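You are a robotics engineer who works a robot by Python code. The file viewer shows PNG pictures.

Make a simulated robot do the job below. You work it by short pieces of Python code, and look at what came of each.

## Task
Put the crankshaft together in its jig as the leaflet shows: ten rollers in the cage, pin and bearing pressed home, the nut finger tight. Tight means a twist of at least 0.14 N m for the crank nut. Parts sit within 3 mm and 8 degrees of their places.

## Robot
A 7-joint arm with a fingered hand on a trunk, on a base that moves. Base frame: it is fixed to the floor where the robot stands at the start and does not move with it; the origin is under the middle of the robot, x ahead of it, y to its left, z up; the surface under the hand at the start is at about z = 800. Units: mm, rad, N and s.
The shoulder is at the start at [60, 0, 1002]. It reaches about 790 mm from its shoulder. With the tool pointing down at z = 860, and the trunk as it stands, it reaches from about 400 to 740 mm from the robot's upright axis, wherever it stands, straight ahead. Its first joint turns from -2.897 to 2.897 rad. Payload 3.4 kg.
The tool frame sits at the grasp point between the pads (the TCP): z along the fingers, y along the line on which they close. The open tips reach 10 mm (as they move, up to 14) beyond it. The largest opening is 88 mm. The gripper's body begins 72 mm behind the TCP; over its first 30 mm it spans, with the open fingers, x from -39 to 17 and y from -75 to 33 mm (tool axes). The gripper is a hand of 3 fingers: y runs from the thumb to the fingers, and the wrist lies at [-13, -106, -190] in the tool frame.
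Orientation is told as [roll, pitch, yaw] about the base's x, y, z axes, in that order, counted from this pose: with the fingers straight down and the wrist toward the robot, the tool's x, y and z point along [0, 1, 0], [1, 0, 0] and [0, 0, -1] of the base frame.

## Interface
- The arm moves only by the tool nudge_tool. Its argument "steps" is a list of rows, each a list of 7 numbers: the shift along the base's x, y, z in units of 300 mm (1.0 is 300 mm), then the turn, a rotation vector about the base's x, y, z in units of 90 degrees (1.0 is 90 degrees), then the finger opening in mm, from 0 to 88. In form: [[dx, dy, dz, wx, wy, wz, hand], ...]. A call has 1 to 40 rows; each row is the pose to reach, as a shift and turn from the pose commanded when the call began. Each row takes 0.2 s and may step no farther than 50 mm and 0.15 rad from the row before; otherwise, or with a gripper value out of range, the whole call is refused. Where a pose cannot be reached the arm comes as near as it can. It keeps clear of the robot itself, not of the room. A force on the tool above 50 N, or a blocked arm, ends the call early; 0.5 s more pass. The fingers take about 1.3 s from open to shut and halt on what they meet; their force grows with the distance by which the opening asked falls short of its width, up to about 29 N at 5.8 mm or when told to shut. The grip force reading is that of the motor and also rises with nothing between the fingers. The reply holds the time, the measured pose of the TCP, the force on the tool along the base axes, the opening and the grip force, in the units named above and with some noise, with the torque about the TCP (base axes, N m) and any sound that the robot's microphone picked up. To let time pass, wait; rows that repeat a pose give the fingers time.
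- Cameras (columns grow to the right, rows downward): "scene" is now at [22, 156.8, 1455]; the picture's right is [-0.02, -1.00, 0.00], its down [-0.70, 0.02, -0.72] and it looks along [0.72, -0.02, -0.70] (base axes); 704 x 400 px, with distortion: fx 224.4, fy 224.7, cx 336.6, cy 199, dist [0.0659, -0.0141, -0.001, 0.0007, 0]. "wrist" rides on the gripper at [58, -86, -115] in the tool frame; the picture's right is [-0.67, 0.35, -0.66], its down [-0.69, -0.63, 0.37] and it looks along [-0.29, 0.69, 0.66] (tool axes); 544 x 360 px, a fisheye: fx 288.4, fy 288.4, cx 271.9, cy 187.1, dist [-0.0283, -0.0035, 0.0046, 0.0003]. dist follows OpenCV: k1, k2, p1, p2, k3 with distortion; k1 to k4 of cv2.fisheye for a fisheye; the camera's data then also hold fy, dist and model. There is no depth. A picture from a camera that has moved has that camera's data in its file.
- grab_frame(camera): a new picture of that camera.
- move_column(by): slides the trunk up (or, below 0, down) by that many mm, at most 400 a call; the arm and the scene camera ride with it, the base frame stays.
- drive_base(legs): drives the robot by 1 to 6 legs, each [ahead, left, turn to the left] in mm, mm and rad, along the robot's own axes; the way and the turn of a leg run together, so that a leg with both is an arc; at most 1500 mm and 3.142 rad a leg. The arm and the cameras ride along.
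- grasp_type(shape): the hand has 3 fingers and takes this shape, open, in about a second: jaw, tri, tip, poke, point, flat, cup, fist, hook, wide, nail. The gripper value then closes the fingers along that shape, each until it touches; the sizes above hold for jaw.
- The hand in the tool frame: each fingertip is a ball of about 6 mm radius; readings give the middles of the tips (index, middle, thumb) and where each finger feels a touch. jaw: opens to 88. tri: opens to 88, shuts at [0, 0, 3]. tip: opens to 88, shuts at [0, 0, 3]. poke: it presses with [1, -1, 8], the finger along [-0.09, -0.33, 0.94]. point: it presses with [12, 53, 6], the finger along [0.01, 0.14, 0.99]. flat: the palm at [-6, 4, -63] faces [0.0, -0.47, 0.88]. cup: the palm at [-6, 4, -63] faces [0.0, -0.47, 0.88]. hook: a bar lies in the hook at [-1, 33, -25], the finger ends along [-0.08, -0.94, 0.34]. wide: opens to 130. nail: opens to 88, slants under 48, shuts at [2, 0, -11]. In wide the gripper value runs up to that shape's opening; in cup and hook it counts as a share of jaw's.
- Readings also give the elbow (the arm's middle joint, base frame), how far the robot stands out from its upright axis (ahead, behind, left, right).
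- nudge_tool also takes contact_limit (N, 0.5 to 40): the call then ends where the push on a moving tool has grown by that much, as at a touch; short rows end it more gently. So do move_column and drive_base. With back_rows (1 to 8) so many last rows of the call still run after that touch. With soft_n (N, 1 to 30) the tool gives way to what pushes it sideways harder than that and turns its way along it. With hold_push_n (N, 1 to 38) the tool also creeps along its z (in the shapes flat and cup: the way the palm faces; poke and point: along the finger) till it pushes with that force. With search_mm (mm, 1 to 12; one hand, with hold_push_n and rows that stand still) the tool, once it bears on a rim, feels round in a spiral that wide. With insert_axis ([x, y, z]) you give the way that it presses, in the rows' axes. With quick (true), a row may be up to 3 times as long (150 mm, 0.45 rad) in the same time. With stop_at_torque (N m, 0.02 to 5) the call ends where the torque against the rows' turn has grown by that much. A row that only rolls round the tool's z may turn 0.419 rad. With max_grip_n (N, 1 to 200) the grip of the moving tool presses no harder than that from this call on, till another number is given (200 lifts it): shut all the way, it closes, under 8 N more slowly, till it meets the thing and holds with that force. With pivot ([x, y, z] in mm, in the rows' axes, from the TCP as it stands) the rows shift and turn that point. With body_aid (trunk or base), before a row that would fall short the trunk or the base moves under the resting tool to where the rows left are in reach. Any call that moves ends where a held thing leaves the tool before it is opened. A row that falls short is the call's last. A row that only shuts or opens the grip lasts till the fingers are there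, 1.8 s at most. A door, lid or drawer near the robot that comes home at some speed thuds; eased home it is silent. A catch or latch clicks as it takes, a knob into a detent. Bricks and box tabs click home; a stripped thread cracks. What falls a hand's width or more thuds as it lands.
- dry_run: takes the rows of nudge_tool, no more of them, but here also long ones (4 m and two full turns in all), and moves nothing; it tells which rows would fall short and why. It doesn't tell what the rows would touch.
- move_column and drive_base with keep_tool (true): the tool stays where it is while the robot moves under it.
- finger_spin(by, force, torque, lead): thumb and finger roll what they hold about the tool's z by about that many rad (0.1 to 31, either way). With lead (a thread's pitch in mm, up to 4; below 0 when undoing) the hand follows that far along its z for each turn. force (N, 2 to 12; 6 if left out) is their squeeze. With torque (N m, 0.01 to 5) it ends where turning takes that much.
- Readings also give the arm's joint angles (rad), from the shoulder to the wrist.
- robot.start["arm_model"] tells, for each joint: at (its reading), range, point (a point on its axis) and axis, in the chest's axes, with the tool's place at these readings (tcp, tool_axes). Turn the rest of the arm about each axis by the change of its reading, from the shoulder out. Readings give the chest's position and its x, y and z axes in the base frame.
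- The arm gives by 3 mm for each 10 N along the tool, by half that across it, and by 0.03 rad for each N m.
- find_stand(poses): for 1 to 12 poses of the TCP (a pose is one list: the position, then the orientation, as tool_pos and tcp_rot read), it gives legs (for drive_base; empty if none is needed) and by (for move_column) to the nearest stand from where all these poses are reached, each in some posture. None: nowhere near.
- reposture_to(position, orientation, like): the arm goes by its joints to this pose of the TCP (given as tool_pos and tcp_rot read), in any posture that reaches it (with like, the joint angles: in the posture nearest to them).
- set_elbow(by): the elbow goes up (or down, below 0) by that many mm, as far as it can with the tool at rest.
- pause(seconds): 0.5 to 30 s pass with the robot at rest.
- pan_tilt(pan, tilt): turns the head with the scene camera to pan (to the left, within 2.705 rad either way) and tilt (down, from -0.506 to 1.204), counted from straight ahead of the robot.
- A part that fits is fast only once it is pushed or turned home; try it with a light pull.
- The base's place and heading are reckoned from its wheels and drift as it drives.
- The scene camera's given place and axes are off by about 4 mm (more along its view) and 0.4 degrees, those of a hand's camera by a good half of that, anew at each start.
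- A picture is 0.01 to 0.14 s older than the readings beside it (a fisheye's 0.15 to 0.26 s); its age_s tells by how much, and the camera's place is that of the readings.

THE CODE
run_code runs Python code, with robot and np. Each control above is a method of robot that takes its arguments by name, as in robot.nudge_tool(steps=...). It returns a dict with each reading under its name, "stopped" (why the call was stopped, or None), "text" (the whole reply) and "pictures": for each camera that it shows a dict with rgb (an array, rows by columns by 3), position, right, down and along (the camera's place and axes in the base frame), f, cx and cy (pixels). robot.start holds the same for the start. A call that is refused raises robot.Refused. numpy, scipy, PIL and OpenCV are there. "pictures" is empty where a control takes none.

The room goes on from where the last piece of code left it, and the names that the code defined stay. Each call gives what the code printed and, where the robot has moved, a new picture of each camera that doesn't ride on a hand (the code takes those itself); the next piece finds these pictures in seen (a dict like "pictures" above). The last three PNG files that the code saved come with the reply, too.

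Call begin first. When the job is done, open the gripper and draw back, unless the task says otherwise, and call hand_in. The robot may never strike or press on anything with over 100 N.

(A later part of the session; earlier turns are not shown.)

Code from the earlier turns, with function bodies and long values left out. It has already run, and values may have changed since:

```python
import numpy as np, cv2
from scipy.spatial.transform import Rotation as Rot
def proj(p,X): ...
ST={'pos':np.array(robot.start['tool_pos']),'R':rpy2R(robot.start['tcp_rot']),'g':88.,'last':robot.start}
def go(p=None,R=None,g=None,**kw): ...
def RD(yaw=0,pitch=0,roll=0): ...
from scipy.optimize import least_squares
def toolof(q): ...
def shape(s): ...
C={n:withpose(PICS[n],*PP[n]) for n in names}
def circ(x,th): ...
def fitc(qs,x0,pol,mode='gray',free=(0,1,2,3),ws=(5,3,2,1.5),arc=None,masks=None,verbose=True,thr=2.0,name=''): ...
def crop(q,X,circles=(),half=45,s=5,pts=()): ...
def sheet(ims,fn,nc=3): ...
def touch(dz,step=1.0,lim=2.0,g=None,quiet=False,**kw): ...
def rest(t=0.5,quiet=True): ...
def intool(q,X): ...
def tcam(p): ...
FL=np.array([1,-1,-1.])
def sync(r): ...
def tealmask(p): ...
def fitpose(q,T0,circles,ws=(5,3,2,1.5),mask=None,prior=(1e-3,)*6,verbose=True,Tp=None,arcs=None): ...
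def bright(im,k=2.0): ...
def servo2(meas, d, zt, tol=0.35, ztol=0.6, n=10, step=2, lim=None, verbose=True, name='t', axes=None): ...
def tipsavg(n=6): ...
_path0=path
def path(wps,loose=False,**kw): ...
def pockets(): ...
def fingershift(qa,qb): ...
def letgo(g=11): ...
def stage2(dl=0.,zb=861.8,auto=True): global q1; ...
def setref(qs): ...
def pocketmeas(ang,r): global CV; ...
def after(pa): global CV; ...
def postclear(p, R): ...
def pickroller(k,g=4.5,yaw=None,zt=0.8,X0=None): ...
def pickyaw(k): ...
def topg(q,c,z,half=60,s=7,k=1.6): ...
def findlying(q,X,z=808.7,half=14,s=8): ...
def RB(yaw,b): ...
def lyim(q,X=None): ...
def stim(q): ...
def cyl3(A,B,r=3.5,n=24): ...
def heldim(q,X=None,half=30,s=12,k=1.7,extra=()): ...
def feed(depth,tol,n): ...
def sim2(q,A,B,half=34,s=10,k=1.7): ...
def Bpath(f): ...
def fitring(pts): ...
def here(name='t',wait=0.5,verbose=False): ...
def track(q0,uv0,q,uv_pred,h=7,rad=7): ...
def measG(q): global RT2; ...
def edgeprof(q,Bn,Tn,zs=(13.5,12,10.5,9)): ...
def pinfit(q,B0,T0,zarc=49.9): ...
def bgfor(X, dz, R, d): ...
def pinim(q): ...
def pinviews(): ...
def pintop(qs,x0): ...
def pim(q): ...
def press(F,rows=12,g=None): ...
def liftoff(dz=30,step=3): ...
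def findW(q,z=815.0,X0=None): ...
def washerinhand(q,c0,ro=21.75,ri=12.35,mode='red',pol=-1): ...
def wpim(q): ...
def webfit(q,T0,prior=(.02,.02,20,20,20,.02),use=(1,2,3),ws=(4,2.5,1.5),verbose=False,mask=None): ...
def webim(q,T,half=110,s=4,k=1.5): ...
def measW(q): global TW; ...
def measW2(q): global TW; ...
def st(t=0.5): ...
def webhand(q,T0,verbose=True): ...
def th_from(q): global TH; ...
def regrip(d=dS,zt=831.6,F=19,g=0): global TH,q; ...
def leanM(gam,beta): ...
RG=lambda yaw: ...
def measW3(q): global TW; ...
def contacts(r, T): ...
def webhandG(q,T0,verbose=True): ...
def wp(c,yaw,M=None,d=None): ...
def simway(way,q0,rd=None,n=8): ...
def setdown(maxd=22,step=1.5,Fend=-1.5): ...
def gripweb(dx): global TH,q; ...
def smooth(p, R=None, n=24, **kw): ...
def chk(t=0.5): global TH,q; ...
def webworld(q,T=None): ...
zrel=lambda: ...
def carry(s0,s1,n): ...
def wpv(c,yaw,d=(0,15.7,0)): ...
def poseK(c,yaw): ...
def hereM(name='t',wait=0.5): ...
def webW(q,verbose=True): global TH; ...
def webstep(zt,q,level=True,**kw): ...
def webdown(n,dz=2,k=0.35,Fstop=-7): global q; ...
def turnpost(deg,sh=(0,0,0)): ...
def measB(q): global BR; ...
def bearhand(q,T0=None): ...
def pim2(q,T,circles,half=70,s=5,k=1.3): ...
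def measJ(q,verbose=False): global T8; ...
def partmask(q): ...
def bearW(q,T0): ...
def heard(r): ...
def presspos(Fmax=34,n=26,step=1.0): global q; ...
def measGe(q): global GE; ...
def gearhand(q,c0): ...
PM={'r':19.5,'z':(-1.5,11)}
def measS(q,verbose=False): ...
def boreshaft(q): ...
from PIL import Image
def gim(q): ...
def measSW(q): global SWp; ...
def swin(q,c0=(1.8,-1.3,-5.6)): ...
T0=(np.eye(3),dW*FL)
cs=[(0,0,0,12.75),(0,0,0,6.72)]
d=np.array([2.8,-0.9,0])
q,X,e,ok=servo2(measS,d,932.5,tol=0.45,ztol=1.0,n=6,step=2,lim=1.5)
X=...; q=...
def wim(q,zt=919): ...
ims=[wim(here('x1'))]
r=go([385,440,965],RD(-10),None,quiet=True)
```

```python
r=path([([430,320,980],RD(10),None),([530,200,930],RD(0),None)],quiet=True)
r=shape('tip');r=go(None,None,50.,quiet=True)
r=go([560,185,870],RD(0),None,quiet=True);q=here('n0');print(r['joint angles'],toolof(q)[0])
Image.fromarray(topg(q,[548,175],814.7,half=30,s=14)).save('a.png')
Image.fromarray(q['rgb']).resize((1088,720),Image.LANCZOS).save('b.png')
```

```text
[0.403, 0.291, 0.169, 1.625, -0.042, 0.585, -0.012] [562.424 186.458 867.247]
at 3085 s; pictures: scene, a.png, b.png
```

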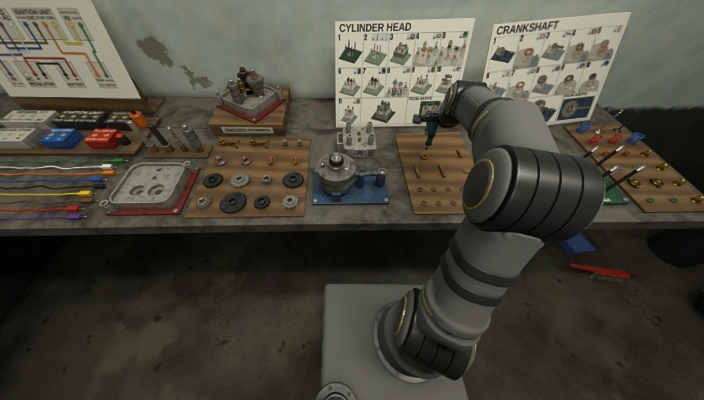

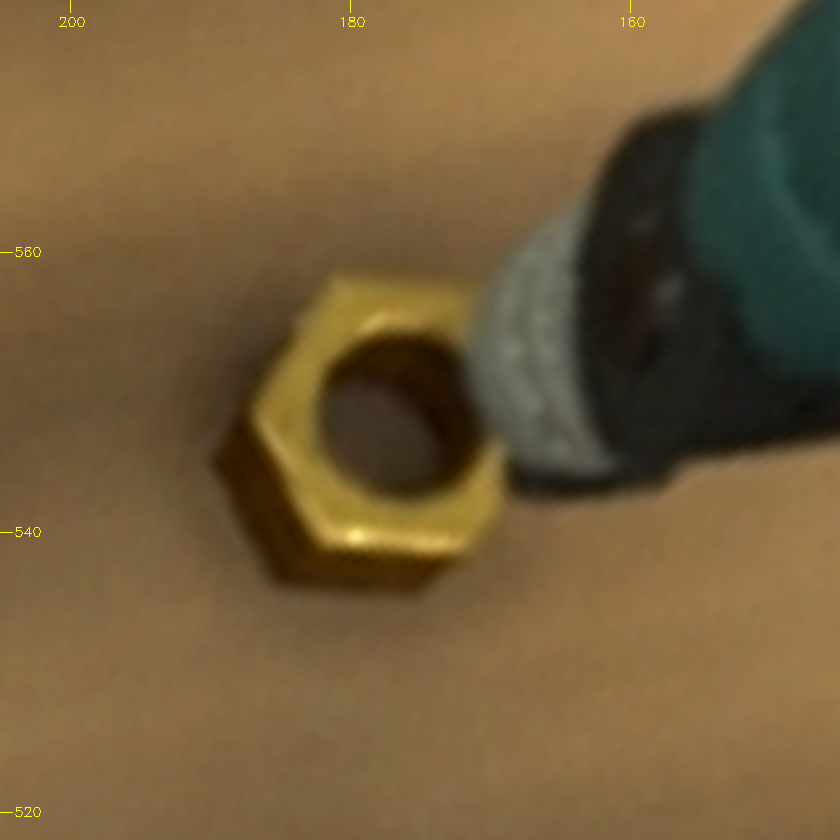

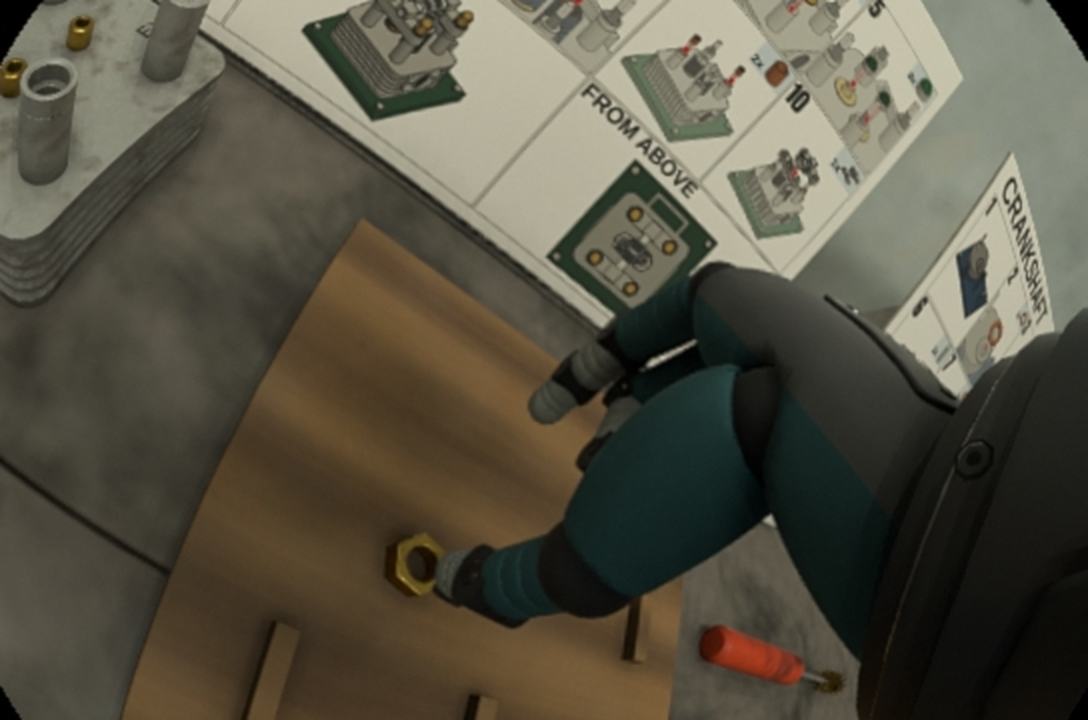

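```python
def hexpts(c,yaw,af=19.0,n=9,lo=-0.38,hi=0.38):
    P=[];N=[];s=af/np.sqrt(3)
    for k in range(6):
        a=np.radians(yaw+60*k);nn=np.array([np.cos(a),np.sin(a),0]);tt=np.array([-nn[1],nn[0],0])
        for u in np.linspace(lo,hi,n):P.append(np.array(c)+nn*af/2+tt*u*s);N.append(nn)
    return np.array(P),np.array(N)
def nutim(q,c,yaw,half=35,s=9,k=1.4,af=19.0,h=9.5):
    cc=np.round(proj(q,np.array(c,float))).astype(int)
    im=bright(crop(q,c,[(c[0],c[1],c[2],6.1)],half=half,s=s),k).copy()
    for dz,col in ((0,(0,255,0)),(-h,(0,255,255))):
        P,N=hexpts(np.array(c)+[0,0,dz],yaw,af,7,-0.5,0.5)
        for a in (proj(q,P)-cc+half+.5)*s-.5:cv2.circle(im,(int(round(a[0])),int(round(a[1]))),1,col,-1)
    return im
RN=RD(-4)
r=go([548,175,850],RN,36.,quiet=True);q=here('n1');print(toolof(q)[0])
a=fitc([q],[548.3,176,814.7,6.1],1,'yel',free=(0,1,3),masks=[tealmask(q)],ws=(4,2.5,1.5))
ims=[nutim(q,a[:3],-4)]
r=go([546,174,825],RN,36.,quiet=True,step=8,contact_limit=3);q=here('n2');print(toolof(q)[0])
a=fitc([q],[a[0],a[1],814.7,6.1],1,'yel',free=(0,1,3),masks=[tealmask(q)],ws=(4,2.5,1.5))
ims.append(nutim(q,a[:3],-4));sheet(ims,'a.png',2);tipsavg(2)
```

```text
[550.808 176.456 849.644]
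 [549.999 175.966 814.7     6.029] n 72 med 0.12
[546.178 175.398 824.818]
 [548.593 175.704 814.7     6.086] n 72 med 0.12
tips [[0.1, 22.6, 3.3], [0.7, -25.0, 1.7]] touch None gap 36.4 grip 0.1
at 3090 s; pictures: scene, a.png
```

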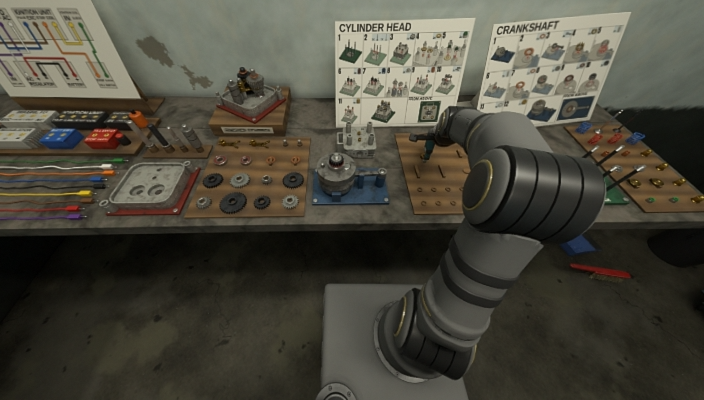

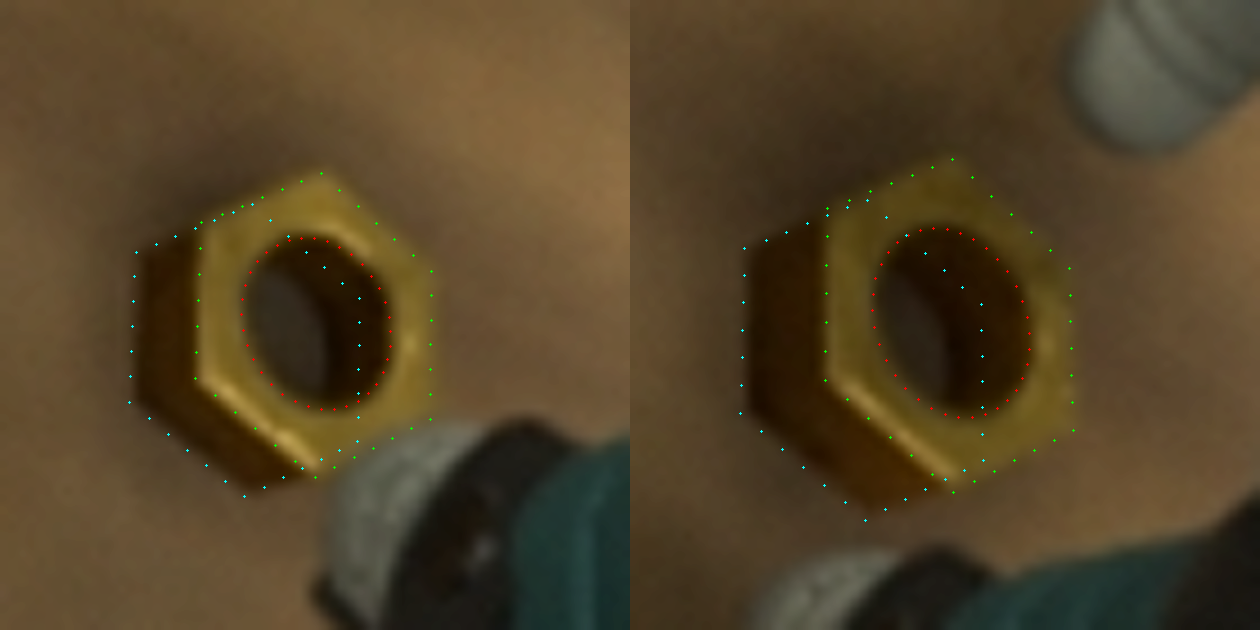

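```python
NP=[548.6,175.7]
def measN(q):
    a=fitc([q],[NP[0],NP[1],814.7,6.08],1,'yel',free=(0,1),masks=[tealmask(q)],ws=(4,2.5,1.5),verbose=False);return a[:3]
r=go(None,None,28.,quiet=True);tipsavg(1)
d=np.array([0.3,-0.6,0])
q,X,e,ok=servo2(measN,d,818,tol=0.5,ztol=1.2,n=6,step=2,lim=2.5)
print(intool(q,X))
r=touch(6,step=1,lim=2.0,quiet=True)
r=rest(0.5);print(r['mean force'],r['fingertips'],r.get('touch'))
q=here('n3');X=measN(q);print(toolof(q)[0],intool(q,X))
Image.fromarray(nutim(q,X,-4,half=50,s=7)).save('a.png')
```

```text
tips [[-0.4, 20.2, 3.7], [-0.3, -21.1, 2.0]] touch None gap 27.2 grip 0.1
  err [ 3.32 -0.24 -6.62];  err [ 0.37 -0.35  0.18];  err [0.06 0.75 0.92];  err [-0.44  0.12 -0.23]; ok
[ 0.39  -1.048  3.534]
stopped=stopped in row 6: the force on the tool changed by as much as was asked; the commanded pose now lies on the row's line, as far along as the tool got | clock=3097.5 | tool_pos=[547.7, 178.7, 816.5] | tcp_rot=[0.001, -0.001, -0.06] | ft_force=[-0.5, -0.5, -0.1] | ft_torque=[0.03, -0.01, 0.0] | finger_gap=29.4 | grip_force=0.0 {'touch': [None, None, [3.0, -24.2, 10.1]], "joints allow a turn about the tool's z of": [2.094, -1.92], 'stops so far': '1, the hardest at 61 N', 'stopped in row 6': "the force on the tool changed by as much as was asked; the commanded pose now lies on the row's line, as far along as the tool got"}
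[-0.07, -0.11, 0.03] [[-0.7, 20.0, 2.4], [-7.2, -2.8, -39.2], [-0.3, -21.1, 2.0]] None
[549.196 175.987 815.944] [-0.208 -0.581  1.243]
at 3099 s; pictures: scene, a.png
```

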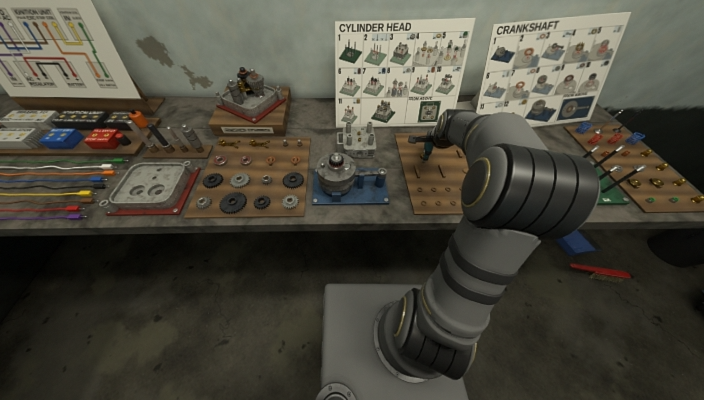

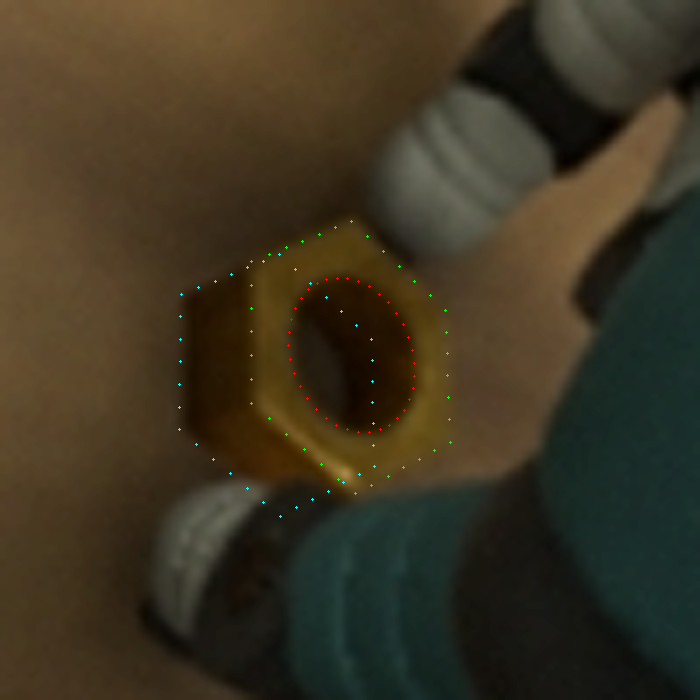

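```python
r=_path0([(ST['pos']+[0,0,-0.8],None,None)],quiet=True);r=rest(0.5);print(r['mean force'],r.get('touch'))
r=_path0([(None,None,0.)],hold=6,max_grip_n=5,quiet=True)
r=rest(0.5);print(r['mean force'],r['fingertips'],r.get('touch'),r['finger_gap'],r['grip_force'],r['tool_pos'])
q=here('n4');X=measN(q);print(toolof(q)[0],intool(q,X));tipsavg(4)
Image.fromarray(nutim(q,X,-4,half=50,s=7)).save('a.png')
```

```text
[-0.04, -0.02, 0.19] [None, None, [3.2, -23.2, 11.2]]
[0.18, 0.09, 2.01] [[-0.4, 13.0, 3.4], [-7.4, -2.8, -46.5], [-1.0, -14.0, 3.4]] [[0.6, 11.7, 5.1], None, [1.1, -10.1, 3.6]] 14.3 5.0 [548.7, 177.7, 815.7]
[550.02  174.745 815.586] [ 1.248 -0.459  0.885]
tips [[-0.4, 13.0, 3.4], [-1.0, -14.0, 3.4]] touch [[1.1, 11.2, 5.0], [0.9, -9.6, 3.2]] gap 14.3 grip 5.3
at 3105 s; pictures: scene, a.png
```

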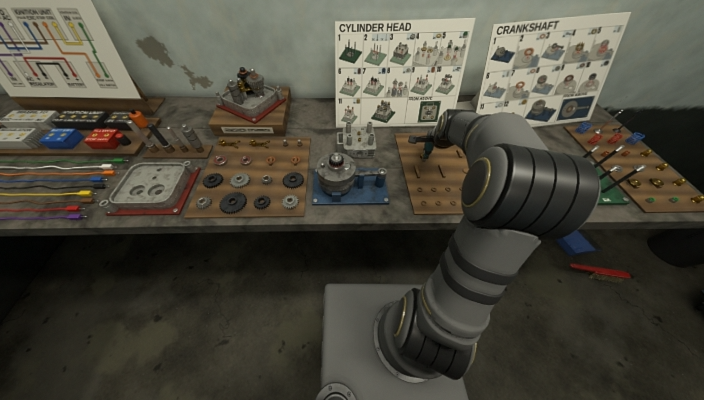

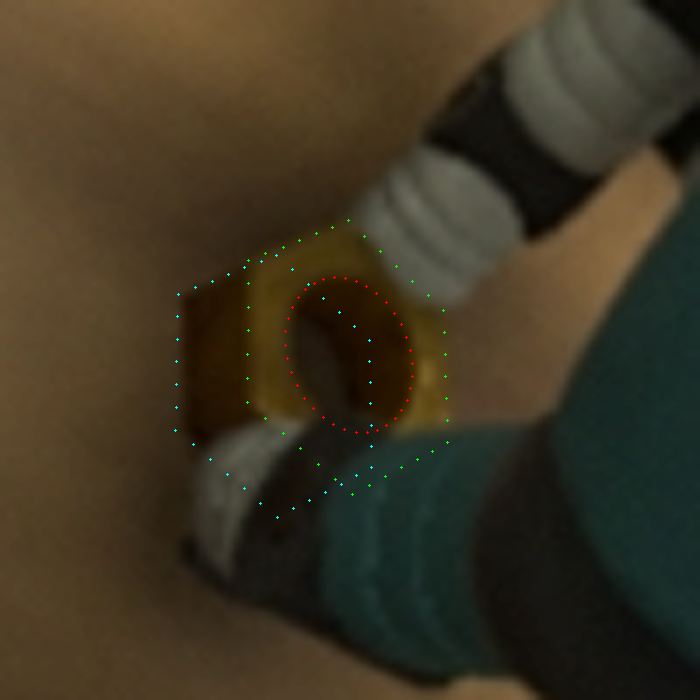

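```python
r=_path0([(ST['pos']+[0,0,10],None,None)],step=2,quiet=True)
r=rest(1.5);print(r['mean force'],r['fingertips'],r.get('touch'),r['finger_gap'],r['grip_force'],r['tool_pos'])
q=here('n5');tipsavg(4)
def nutin(q,c0,pz=0.3):
    T,o=fitpose(tcam(q),(np.eye(3),np.array(c0)*FL),[(0,0,0,6.08,1,'yel',3)],mask=tealmask(q),ws=(4,2.5,1.5),prior=(0.02,0.02,pz,0.1,0.1,20))
    return T
T=nutin(q,[1.2,-0.5,0.9]);print(T[1]*FL)
qa=tcam(C['n4']);qb=tcam(q);c=np.array([1.248,-0.459,0.885])*FL
sheet([nutim(qa,c,30,half=45,s=7,k=2),nutim(qb,c,30,half=45,s=7,k=2)],'a.png',2)
```

```text
[-0.16, 0.06, 0.05] [[-0.4, 13.0, 3.4], [-7.4, -2.8, -46.5], [-1.0, -14.0, 3.4]] [[0.0, 10.9, 2.9], None, [-0.8, -9.1, 2.1]] 14.1 4.7 [548.7, 177.9, 824.3]
tips [[-0.4, 13.0, 3.4], [-1.0, -14.0, 3.4]] touch [[-0.1, 10.0, 3.0], [0.4, -9.2, 3.3]] gap 14.1 grip 5.5
pose t [ 1.364  0.689 -0.734] rot deg [0.018 0.897 0.   ] [19] 0.11
[ 1.364 -0.689  0.734]
at 3111 s; pictures: scene, a.png
```

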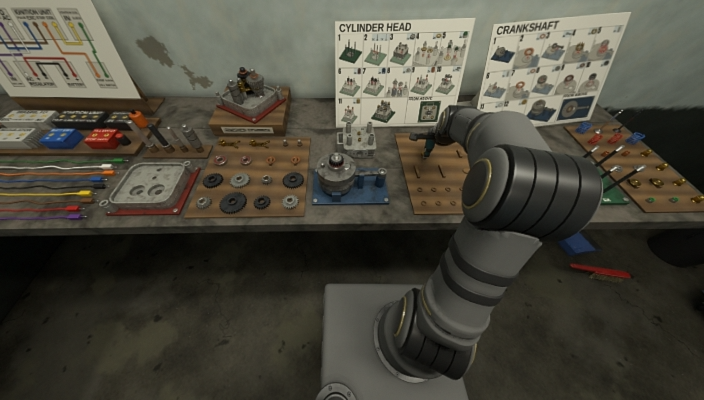

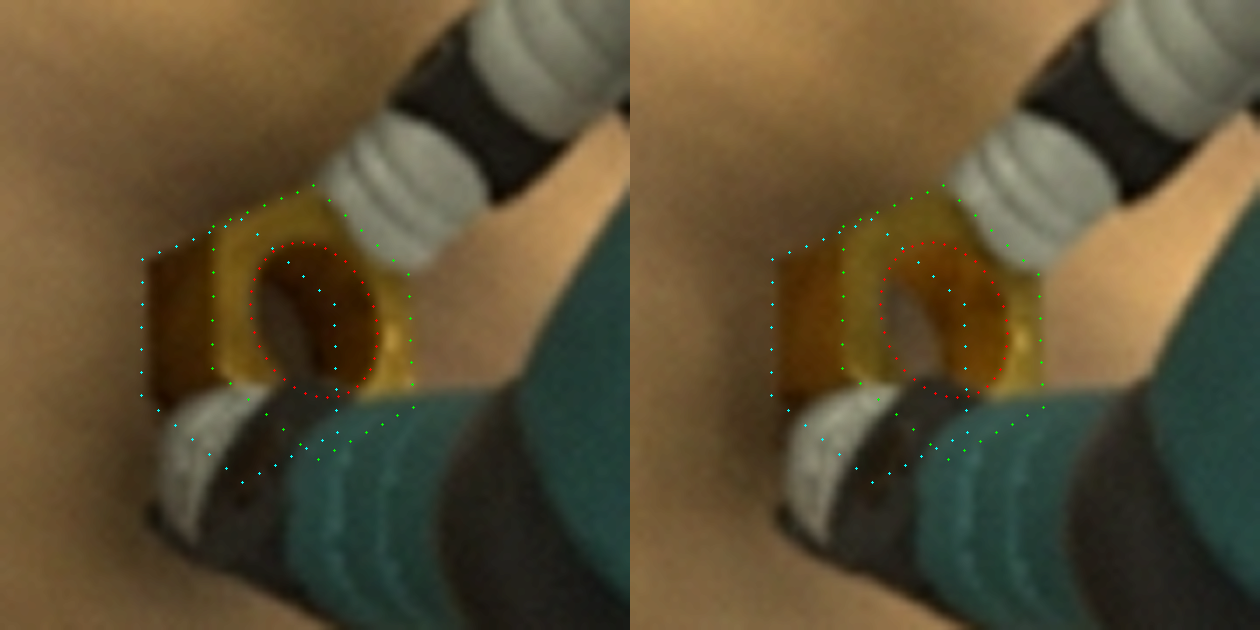

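```python
dN=np.array([1.0,-0.15,1.25])
r=smooth([520,190,900],RD(3),n=12);print(r['stopped'],r['finger_gap'],r['grip_force'])
r=smooth([440,270,985],RD(15),n=18);print(r['stopped'],r['finger_gap'],r['grip_force'])
r=smooth([376,423,975],RD(30),n=20);print(r['stopped'],r['finger_gap'],r['grip_force'],r['joint angles'])
PM.update(r=11.5,z=(0.5,11))
q=here('n6');X=measS(q,True);print(X,toolof(q)[0],intool(q,X))
q,X,e,ok=servo2(measS,np.array([dN[0],dN[1],0]),949,tol=0.5,ztol=1.2,n=5,step=4,lim=2)
c=dN*FL
s=intool(q,[X[0],X[1],932.5]);print(s)
sheet([nutim(tcam(q),c,30,half=45,s=7,k=1.5),bright(crop(q,[X[0],X[1],932.5],[(X[0],X[1],932.5,4.9),(X[0],X[1],919,12.75)],half=45,s=7),1.5)],'a.png',2)
```

```text
None 11.4 5.5
None 11.4 4.9
None 14.5 5.2 [0.188, -0.215, 0.492, 1.831, 0.11, 0.855, -0.017]
pose t [374.966 425.168 888.943] rot deg [ 0.013 -0.008  0.   ] [48, 37, 7] 0.12
[374.966 425.168 917.   ] [377.072 423.404 973.269] [ 2.72  -0.947 56.263]
  err [ -1.5    0.94 -24.27];  err [0.03 0.6  0.91];  err [-0.15 -0.39 -0.63]; ok
[ 0.77 -0.47 17.13]
at 3127 s; pictures: scene, a.png
```

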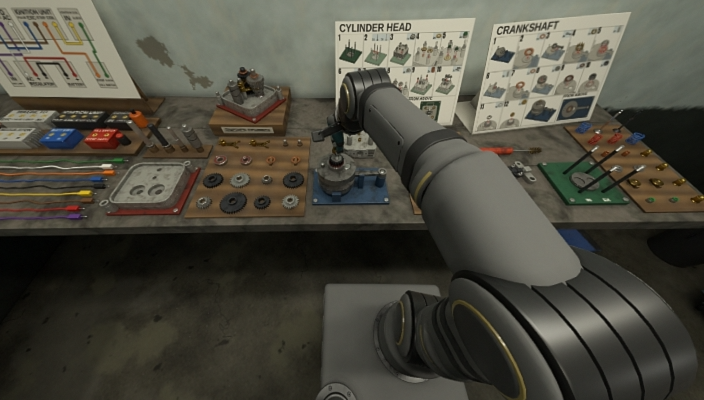

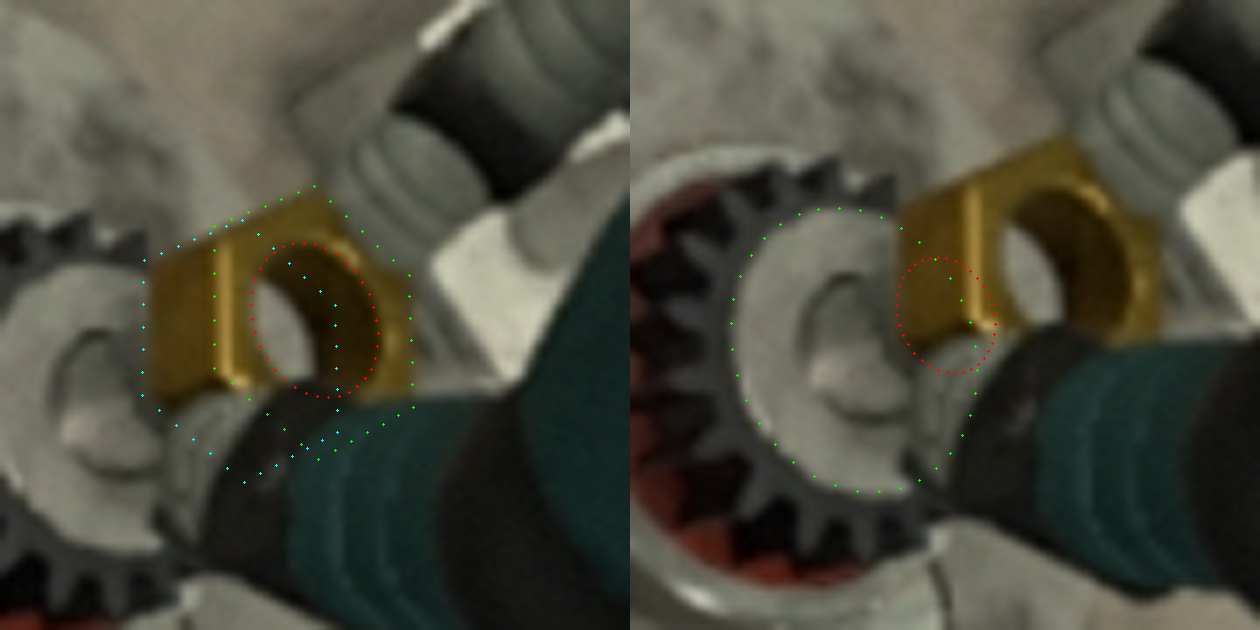

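```python
from scipy.ndimage import map_coordinates, gaussian_filter
HN=9.0
def nutmodel(af=19.0,h=HN,ri=6.08,yaw=30):
    ang=np.radians(yaw+30+60*np.arange(6));V=np.c_[np.cos(ang),np.sin(ang)]*af/np.sqrt(3)
    return np.c_[V,np.zeros(6)],np.c_[V,-h*np.ones(6)]
def nutrender(q,T,cc,half,s):
    R,t=T;A,B=nutmodel();f=lambda P:((proj(q,(R@P.T).T+t)-cc+half+.5)*s-.5)
    m=np.zeros((2*half*s,2*half*s),np.uint8)
    hull=cv2.convexHull(np.round(np.vstack([f(A),f(B)])*16).astype(np.int32));cv2.fillPoly(m,[hull],255,cv2.LINE_AA,4)
    th=np.linspace(0,2*np.pi,48,endpoint=False);c0=np.c_[6.08*np.cos(th),6.08*np.sin(th),0*th]
    m1=np.zeros_like(m);m2=np.zeros_like(m)
    cv2.fillPoly(m1,[np.round(f(c0)*16).astype(np.int32)],255,cv2.LINE_AA,4);cv2.fillPoly(m2,[np.round(f(c0-[0,0,HN])*16).astype(np.int32)],255,cv2.LINE_AA,4)
    return m/255.*(1-np.minimum(m1,m2)/255.)
def nutT(x):
    R=Rot.from_rotvec(np.radians(x[3:6])).as_matrix();return R,np.array(x[:3])
def nutfit(q,x0,half=30,s=4,prior=(0.05,0.05,0.5,0.05,0.01,0.05),show=True):
    qq=tcam(q);cc=np.round(proj(qq,dN*FL)).astype(int)
    sub=q['rgb'][cc[1]-half:cc[1]+half,cc[0]-half:cc[0]+half].astype(np.float32)
    sub=cv2.resize(sub,None,fx=s,fy=s,interpolation=cv2.INTER_CUBIC)
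    sat=(sub[...,0]-sub[...,2])/(sub[...,0]+sub[...,2]+10)
    ob=np.clip((sat-0.12)/0.35,0,1)
    yy,xx=np.mgrid[:2*half*s,:2*half*s]/s-half
    w=np.ones_like(ob)
    w[yy>6.5]=0;w[(xx-14)**2+(yy+16)**2<12.5**2]=0
    def f(x):
        m=gaussian_filter(nutrender(qq,nutT(x),cc,half,s),3.0)
        return np.r_[((m-ob)*w)[::2,::2].ravel()*0.3,np.array(prior)*(x-np.array(x0))*5]
    so=least_squares(f,np.array(x0,float),diff_step=None,x_scale=[1,1,1,5,5,5],jac=lambda x:np.array([(f(x+e)-f(x-e))/(2*np.abs(e).sum()) for e in np.diag([.1,.1,.1,.7,.7,.7])]).T,max_nfev=15)
    x=so.x;m=nutrender(qq,nutT(x),cc,half,s)
    im=bright(np.clip(sub,0,255),1.6).copy();im=cv2.resize(im,None,fx=2,fy=2)
    ct,_=cv2.findContours((cv2.resize(m,None,fx=2,fy=2)>0.5).astype(np.uint8),cv2.RETR_LIST,cv2.CHAIN_APPROX_NONE);cv2.drawContours(im,ct,-1,(0,255,0),1)
    R,t=nutT(x);A,B=nutmodel()
    u=(proj(qq,(R@A.T).T+t)-cc+half+.5)*s*2-.5;cv2.polylines(im,[np.round(u).astype(np.int32)],True,(255,0,0),1)
    if show:print('nut top(tool)',(x[:3]*FL).round(2),'rot(FL frame) deg',x[3:].round(1),'bottom',((t+R@[0,0,-HN])*FL).round(2),'cost',round(so.cost,2))
    return x,np.hstack([im,cv2.resize(np.dstack([ob*w*255]*3).astype(np.uint8),None,fx=2,fy=2)])
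x0=np.r_[dN*FL,0,0,0]
C['n7']=q
x,im=nutfit(q,x0);Image.fromarray(im).save('a.png');tipsavg(4)
```

```text
nut top(tool) [ 0.57 -0.32  1.3 ] rot(FL frame) deg [-2.2  0.9  1.2] bottom [ 0.42  0.02 10.3 ] cost 1.45
tips [[-0.4, 12.8, 2.9], [-0.9, -14.6, 2.2]] touch [[-0.1, 10.2, 2.9], [-0.2, -9.3, 2.8]] gap 14.5 grip 4.9
at 3129 s; pictures: scene, a.png
```

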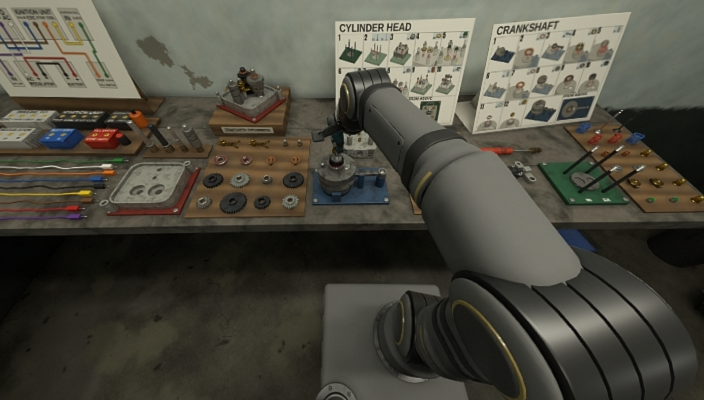

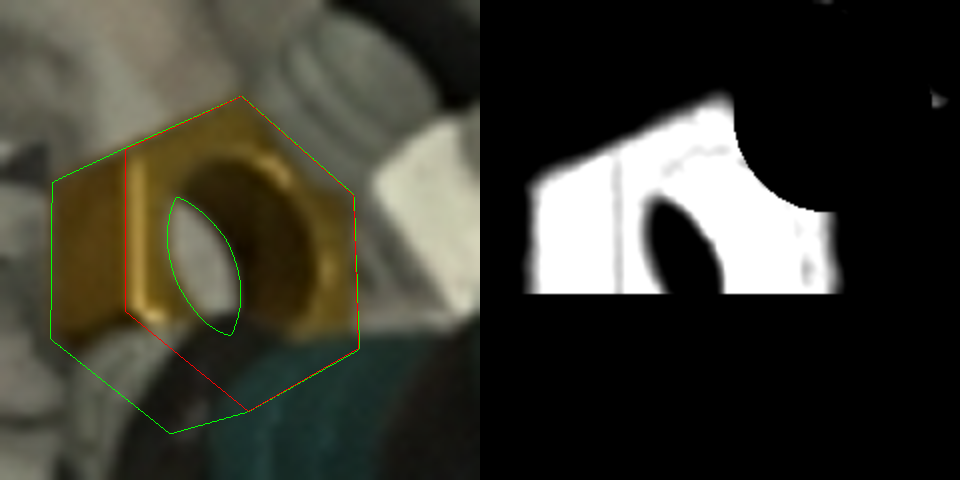

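```python
d=np.array([0.35,0.1,0])
r=_path0([(None,None,0.)],hold=2,max_grip_n=7,quiet=True)
q,X,e,ok=servo2(measS,d,944.6,tol=0.35,ztol=0.9,n=8,step=2,lim=2)
print(intool(q,[X[0],X[1],932.5]))
x,im0=nutfit(q,x0)
if ok:
    r=touch(6,step=0.7,lim=2.0,quiet=True)
    r=rest(0.7);print(r['mean force'],r['ft_torque'],r.get('touch'),r['finger_gap'],r['grip_force'],heard(r))
    q=here('n8');X=measS(q);print(toolof(q)[0],intool(q,[X[0],X[1],932.5]))
    x,im=nutfit(q,x0);Image.fromarray(np.hstack([im0[:,:480],im[:,:480]])).save('a.png')
```

```text
err [-0.72  0.06 -5.03];  err [-0.67  0.71 -0.91];  err [-0.04  0.11 -0.22]; ok
[ 0.502  0.113 12.323]
nut top(tool) [0.4  0.47 1.29] rot(FL frame) deg [-1.5  0.2  0.6] bottom [ 0.37  0.7  10.29] cost 1.51
[0.12, -1.06, 0.26] [-0.01, -0.04, 0.01] [[0.5, 9.6, 2.8], None, [-1.1, -8.3, 2.1]] 14.3 6.5 {}
[374.356 424.949 938.85 ] [-0.021 -0.157  6.351]
nut top(tool) [0.54 0.51 1.21] rot(FL frame) deg [-3.5  7.8  0.6] bottom [-0.68  1.06 10.11] cost 4.01
at 3136 s; pictures: scene, a.png
```

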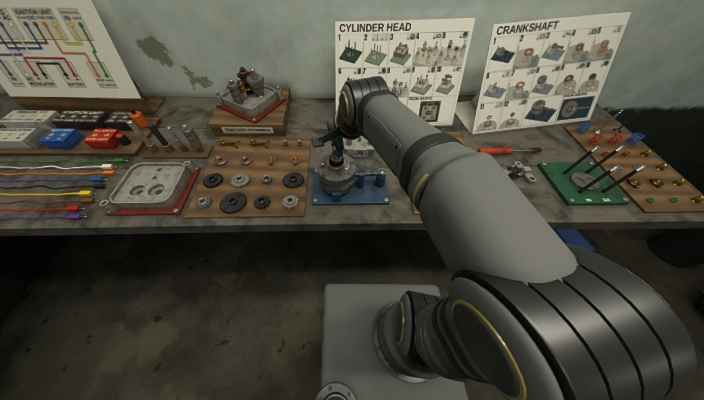

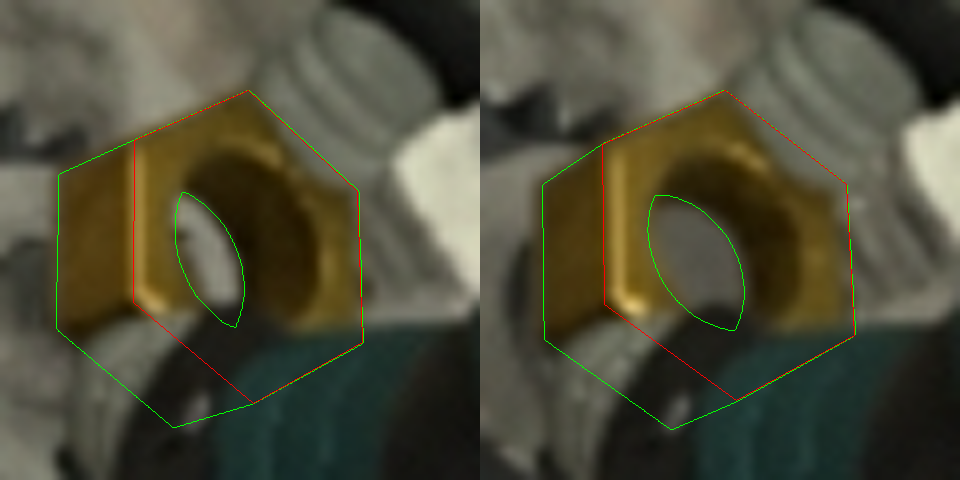

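```python
r=touch(3,step=0.6,lim=2.0,quiet=True)
r=rest(0.7);print(r['mean force'],r['ft_torque'],r.get('touch'),r['finger_gap'],r['grip_force'],heard(r))
q=here('n9');X=measS(q);print(toolof(q)[0],intool(q,[X[0],X[1],932.5]))
dN=np.array([0.4,0.45,1.3])
sheet([nutim(tcam(q),dN*FL,30,half=45,s=7,k=1.5,h=9),bright(crop(q,[X[0],X[1],932.5],[(X[0],X[1],932.5,4.9),(X[0],X[1],919,12.75)],half=45,s=7),1.5)],'a.png',2)
```

```text
stopped=stopped in row 5: the force on the tool changed by as much as was asked; the commanded pose now lies on the row's line, as far along as the tool got | clock=3137.7 | tool_pos=[373.2, 428.4, 936.2] | tcp_rot=[-0.002, 0.0, 0.522] | ft_force=[0.7, -2.4, 0.1] | ft_torque=[0.0, -0.02, -0.05] | finger_gap=14.2 | grip_force=7.2 {'touch': [[0.0, 9.0, 3.1], None, [-0.3, -9.6, 1.6]], "joints allow a turn about the tool's z of": [1.92, -2.269], 'stops so far': '1, the hardest at 61 N', 'stopped in row 5': "the force on the tool changed by as much as was asked; the commanded pose now lies on the row's line, as far along as the tool got"}
[1.35, -2.06, 0.21] [0.0, -0.01, -0.03] [[0.3, 10.1, 3.1], None, [0.3, -8.7, 2.2]] 14.2 7.6 {}
[374.924 425.169 935.908] [-0.024  0.181  3.408]
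at 3139 s; pictures: scene, a.png
```

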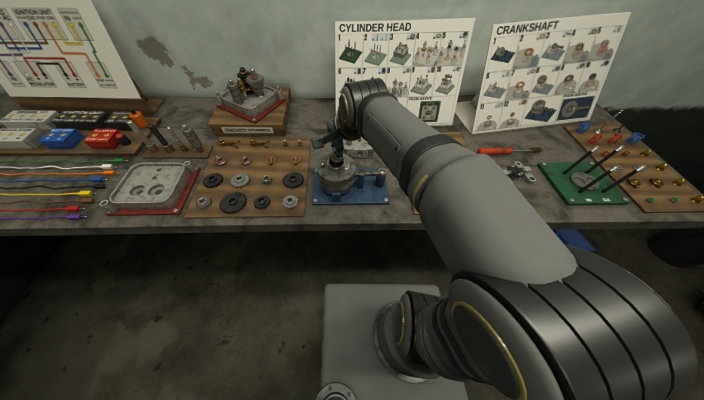

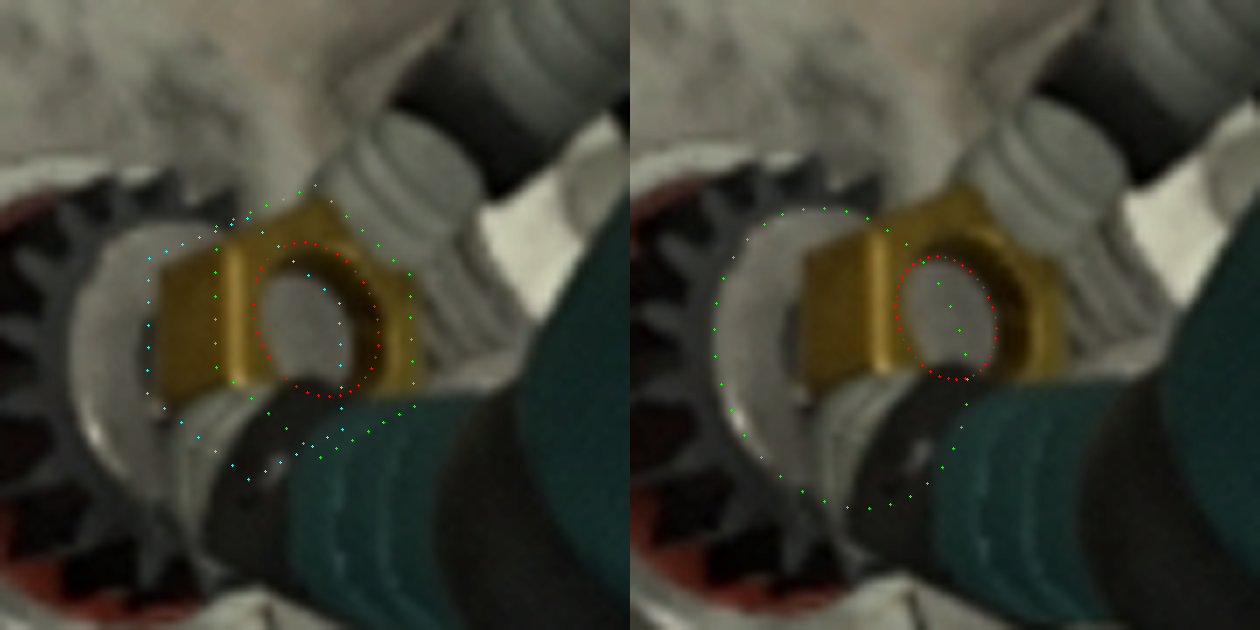

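```python
for i in range(8):
    f=np.array(r['mean force']);lat=np.r_[np.clip(f[:2]*0.22,-0.6,0.6),0]
    r=go(ST['pos']+lat+[0,0,-1.0],None,None,step=0.5,quiet=True)
    h=heard(r);r=rest(0.7);print(i,r['tool_pos'],r['mean force'],r['ft_torque'],r.get('touch'),r['finger_gap'],r['grip_force'],h,heard(r))
    if r['mean force'][2]>1.5:break
q=here('n10');X=measS(q);print(toolof(q)[0],intool(q,[X[0],X[1],932.5]))
sheet([nutim(tcam(q),dN*FL,30,half=45,s=7,k=1.5,h=9),bright(crop(q,[X[0],X[1],932.5],[(X[0],X[1],932.5,4.9),(X[0],X[1],919,12.75)],half=45,s=7),1.5)],'a.png',2)
```

```text
0 [373.8, 425.9, 935.2] [0.2, -1.68, 2.03] [0.0, -0.01, 0.01] [[0.2, 10.1, 3.2], None, [1.3, -9.3, 3.0]] 15.2 6.9 {} {}
[375.154 423.94  934.74 ] [ 1.076 -0.317  2.237]
at 3143 s; pictures: scene, a.png
```

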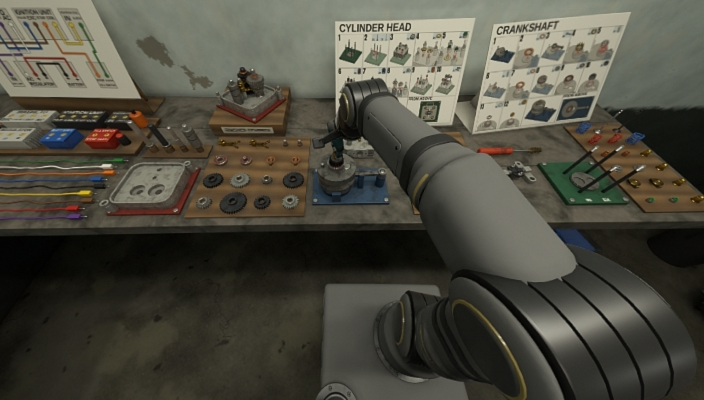

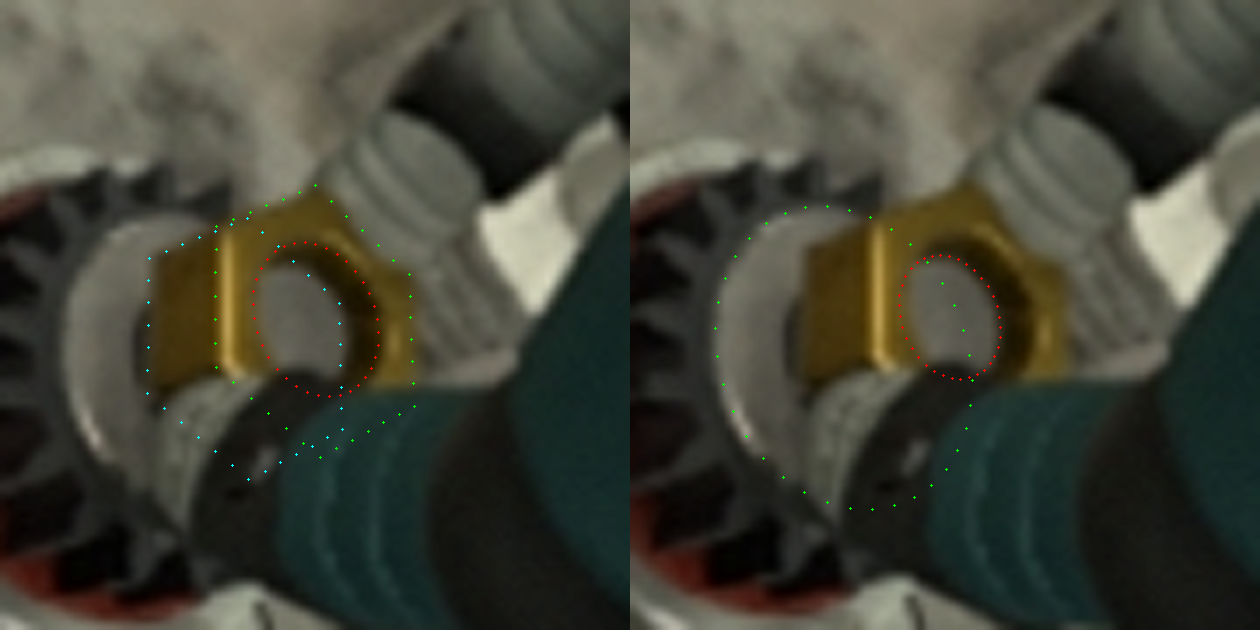

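```python
r=robot.finger_spin(by=6.28,force=6,torque=0.1,lead=1.5);print(r['text']);sync(r);ST['R']=RD(30);ST['g']=r['finger_gap']
q=here('n11');X=measS(q);print(toolof(q)[0],intool(q,[X[0],X[1],932.5]))
def nsim(q,X):return bright(crop(q,[X[0],X[1],930],[(X[0],X[1],932.5,4.9),(X[0],X[1],919,12.75)],half=45,s=7),1.5)
sheet([nsim(C['n10'],measS(C['n10'])),nsim(q,X)],'a.png',2)
```

```text
clock: 3162.6
tool_pos: [374.4, 428.4, 934.3]
tcp_rot: [-0.002, 0.0, 0.522]
ft_force: [0.5, 0.3, -0.7]
ft_torque: [-0.03, -0.01, 0.0]
finger_gap: 24.9
grip_force: 0.0
shape: tip
fingertips: [[4.9, 18.4, 3.0], [-6.8, -2.0, -43.4], [-4.6, -17.0, 3.2]]
joint angles: [0.178, -0.209, 0.503, 1.953, 0.105, 0.728, -0.007]
elbow: [17.0, 207.1, 1152.9]
trunk travel left (down, up): [-364.0, 226.0]
robot x, y, heading: [-12.3, 176.6, 0.22]
stands out: [471.0, 275.0, 279.0, 271.0]
chest position: [-12.9, 179.3, 889.8]
chest axes: [[0.9755, 0.2202, 0.0006], [-0.2202, 0.9755, -0.0007], [-0.0007, 0.0006, 1.0]]
head pan, tilt: [0.0, 0.949]
stops so far: 1, the hardest at 61 N
fingers rolled: 6.283
strokes: 9
[376.255 425.669 933.75 ] [ 0.191 -1.123  1.251]
at 3163 s; pictures: scene, a.png
```

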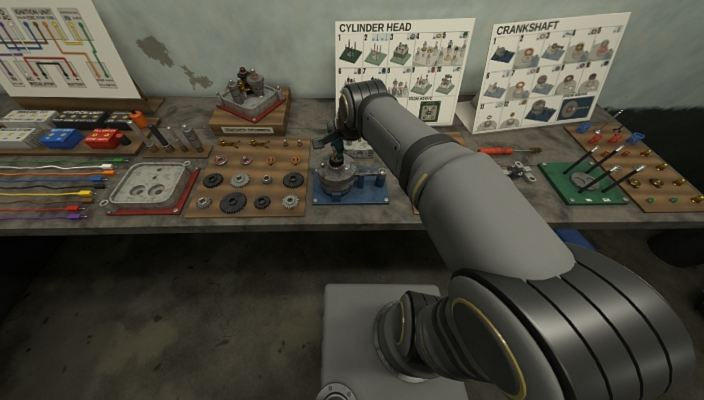

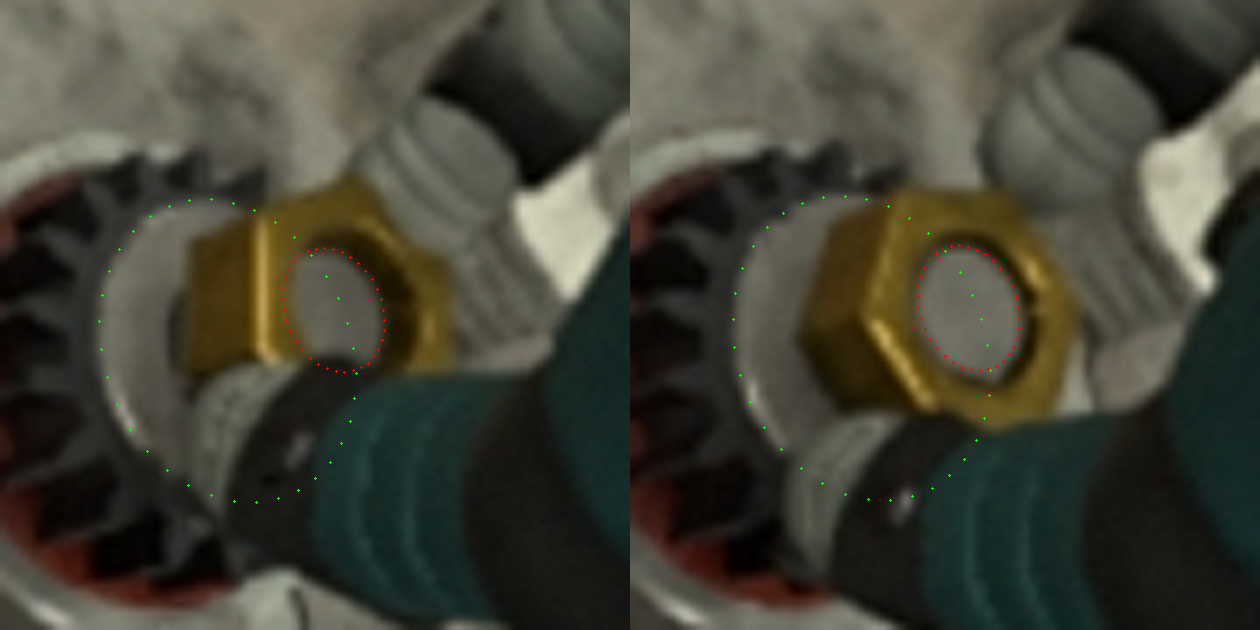

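```python
def nutW(q,X,z0,show=True,half=36,s=4):
    # nut on the shaft: fit top height and yaw from its brass outline
    cc=np.round(proj(q,np.array([X[0],X[1],z0-3]))).astype(int)
    sub=q['rgb'][cc[1]-half:cc[1]+half,cc[0]-half:cc[0]+half].astype(np.float32)
    sub=cv2.resize(sub,None,fx=s,fy=s,interpolation=cv2.INTER_CUBIC)
    sat=(sub[...,0]-sub[...,2])/(sub[...,0]+sub[...,2]+10);yl=(sub[...,1]-sub[...,2])/(sub[...,1]+sub[...,2]+10)
    ob=np.clip((sat-0.14)/0.3,0,1)*np.clip((yl-0.12)/0.1,0,1)
    f2=lambda P:((proj(q,P)-cc+half+.5)*s-.5)
    th=np.linspace(0,2*np.pi,40,endpoint=False)
    w=np.ones_like(ob)
    hm=np.zeros(ob.shape,np.uint8);cv2.fillPoly(hm,[np.round(cv2.convexHull(np.vstack([f2(circ((X[0],X[1],zz,7.2),th)) for zz in (min(z0,932.5),max(z0,932.5))]).astype(np.float32))).astype(np.int32)],1);w[hm>0]=0
    tm=cv2.resize(cv2.dilate((tealmask(q)>0).astype(np.uint8),np.ones((3,3)))[cc[1]-half:cc[1]+half,cc[0]-half:cc[0]+half],None,fx=s,fy=s,interpolation=cv2.INTER_NEAREST);w[tm>0]=0
    def ren(x):
        A,B=nutmodel(yaw=x[1]);o=np.array([X[0]+x[2],X[1]+x[3],x[0]]);m=np.zeros(ob.shape,np.uint8)
        cv2.fillPoly(m,[cv2.convexHull(np.round(np.vstack([f2(A+o),f2(B+o)])*16).astype(np.int32))],255,cv2.LINE_AA,4);return gaussian_filter(m/255.,3)
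    def f(x):
        e=ren(x)-ob;e=np.where(e>0,0.4*e,e)
        return np.r_[(e*w)[::2,::2].ravel()*0.3,5*x[2:]]
    best=None
    for y0 in (0,20,40):
        so=least_squares(f,np.array([z0,y0,0,0.]),jac=lambda x:np.array([(f(x+e)-f(x-e))/(2*np.abs(e).sum()) for e in np.diag([.15,1,.1,.1])]).T,x_scale=[1,6,1,1],max_nfev=12)
        if best is None or so.cost<best.cost:best=so
    x=best.x;print('nut top',round(x[0],2),'yaw',round(x[1]%60,1),'off',x[2:].round(2),'cost',round(best.cost,1))
    return x,nutim(q,[X[0]+x[2],X[1]+x[3],x[0]],x[1],half=42,s=7,k=1.5,h=9)
x,im1=nutW(q,X,932.7)
q,X,e,ok=servo2(measS,np.array([0,0.2,0]),933.0,tol=0.5,ztol=0.7,n=4,step=2,lim=2)
r=robot.finger_spin(by=9.42,force=6,torque=0.1,lead=1.5);print(r['text']);sync(r);ST['R']=RD(30);ST['g']=r['finger_gap']
q=here('n12');X=measS(q);print(toolof(q)[0],intool(q,[X[0],X[1],932.5]))
x,im2=nutW(q,X,930.5);sheet([im1,im2],'a.png',2)
```

```text
nut top 933.32 yaw 11.0 off [ 0.01 -0.05] cost 2.9
  err [-1.24 -0.53 -0.75];  err [-0.07  0.11  0.68]; ok
clock: 3195.2
tool_pos: [371.8, 427.3, 932.1]
tcp_rot: [-0.002, 0.0, 0.522]
ft_force: [0.0, 0.1, 0.4]
mean force: [0.13, -0.23, -0.02]
ft_torque: [-0.01, -0.01, 0.01]
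finger_gap: 24.2
grip_force: 0.0
shape: tip
fingertips: [[4.9, 17.4, 2.7], [-5.9, -1.0, -42.3], [-5.4, -16.7, 2.9]]
joint angles: [0.176, -0.215, 0.501, 1.965, 0.11, 0.721, -0.01]
elbow: [18.0, 206.2, 1154.4]
trunk travel left (down, up): [-364.0, 226.0]
robot x, y, heading: [-12.3, 176.6, 0.22]
stands out: [470.0, 275.0, 279.0, 271.0]
chest position: [-12.9, 179.2, 889.8]
chest axes: [[0.9755, 0.2202, 0.0006], [-0.2202, 0.9755, -0.0007], [-0.0007, 0.0006, 1.0]]
head pan, tilt: [0.0, 0.949]
stops so far: 1, the hardest at 61 N
fingers rolled: 9.529
strokes: 14
[373.876 424.481 931.33 ] [-0.027  0.546 -1.17 ]
nut top 929.74 yaw 49.6 off [ 0.02 -0.03] cost 2.6
at 3196 s; pictures: scene, a.png
```

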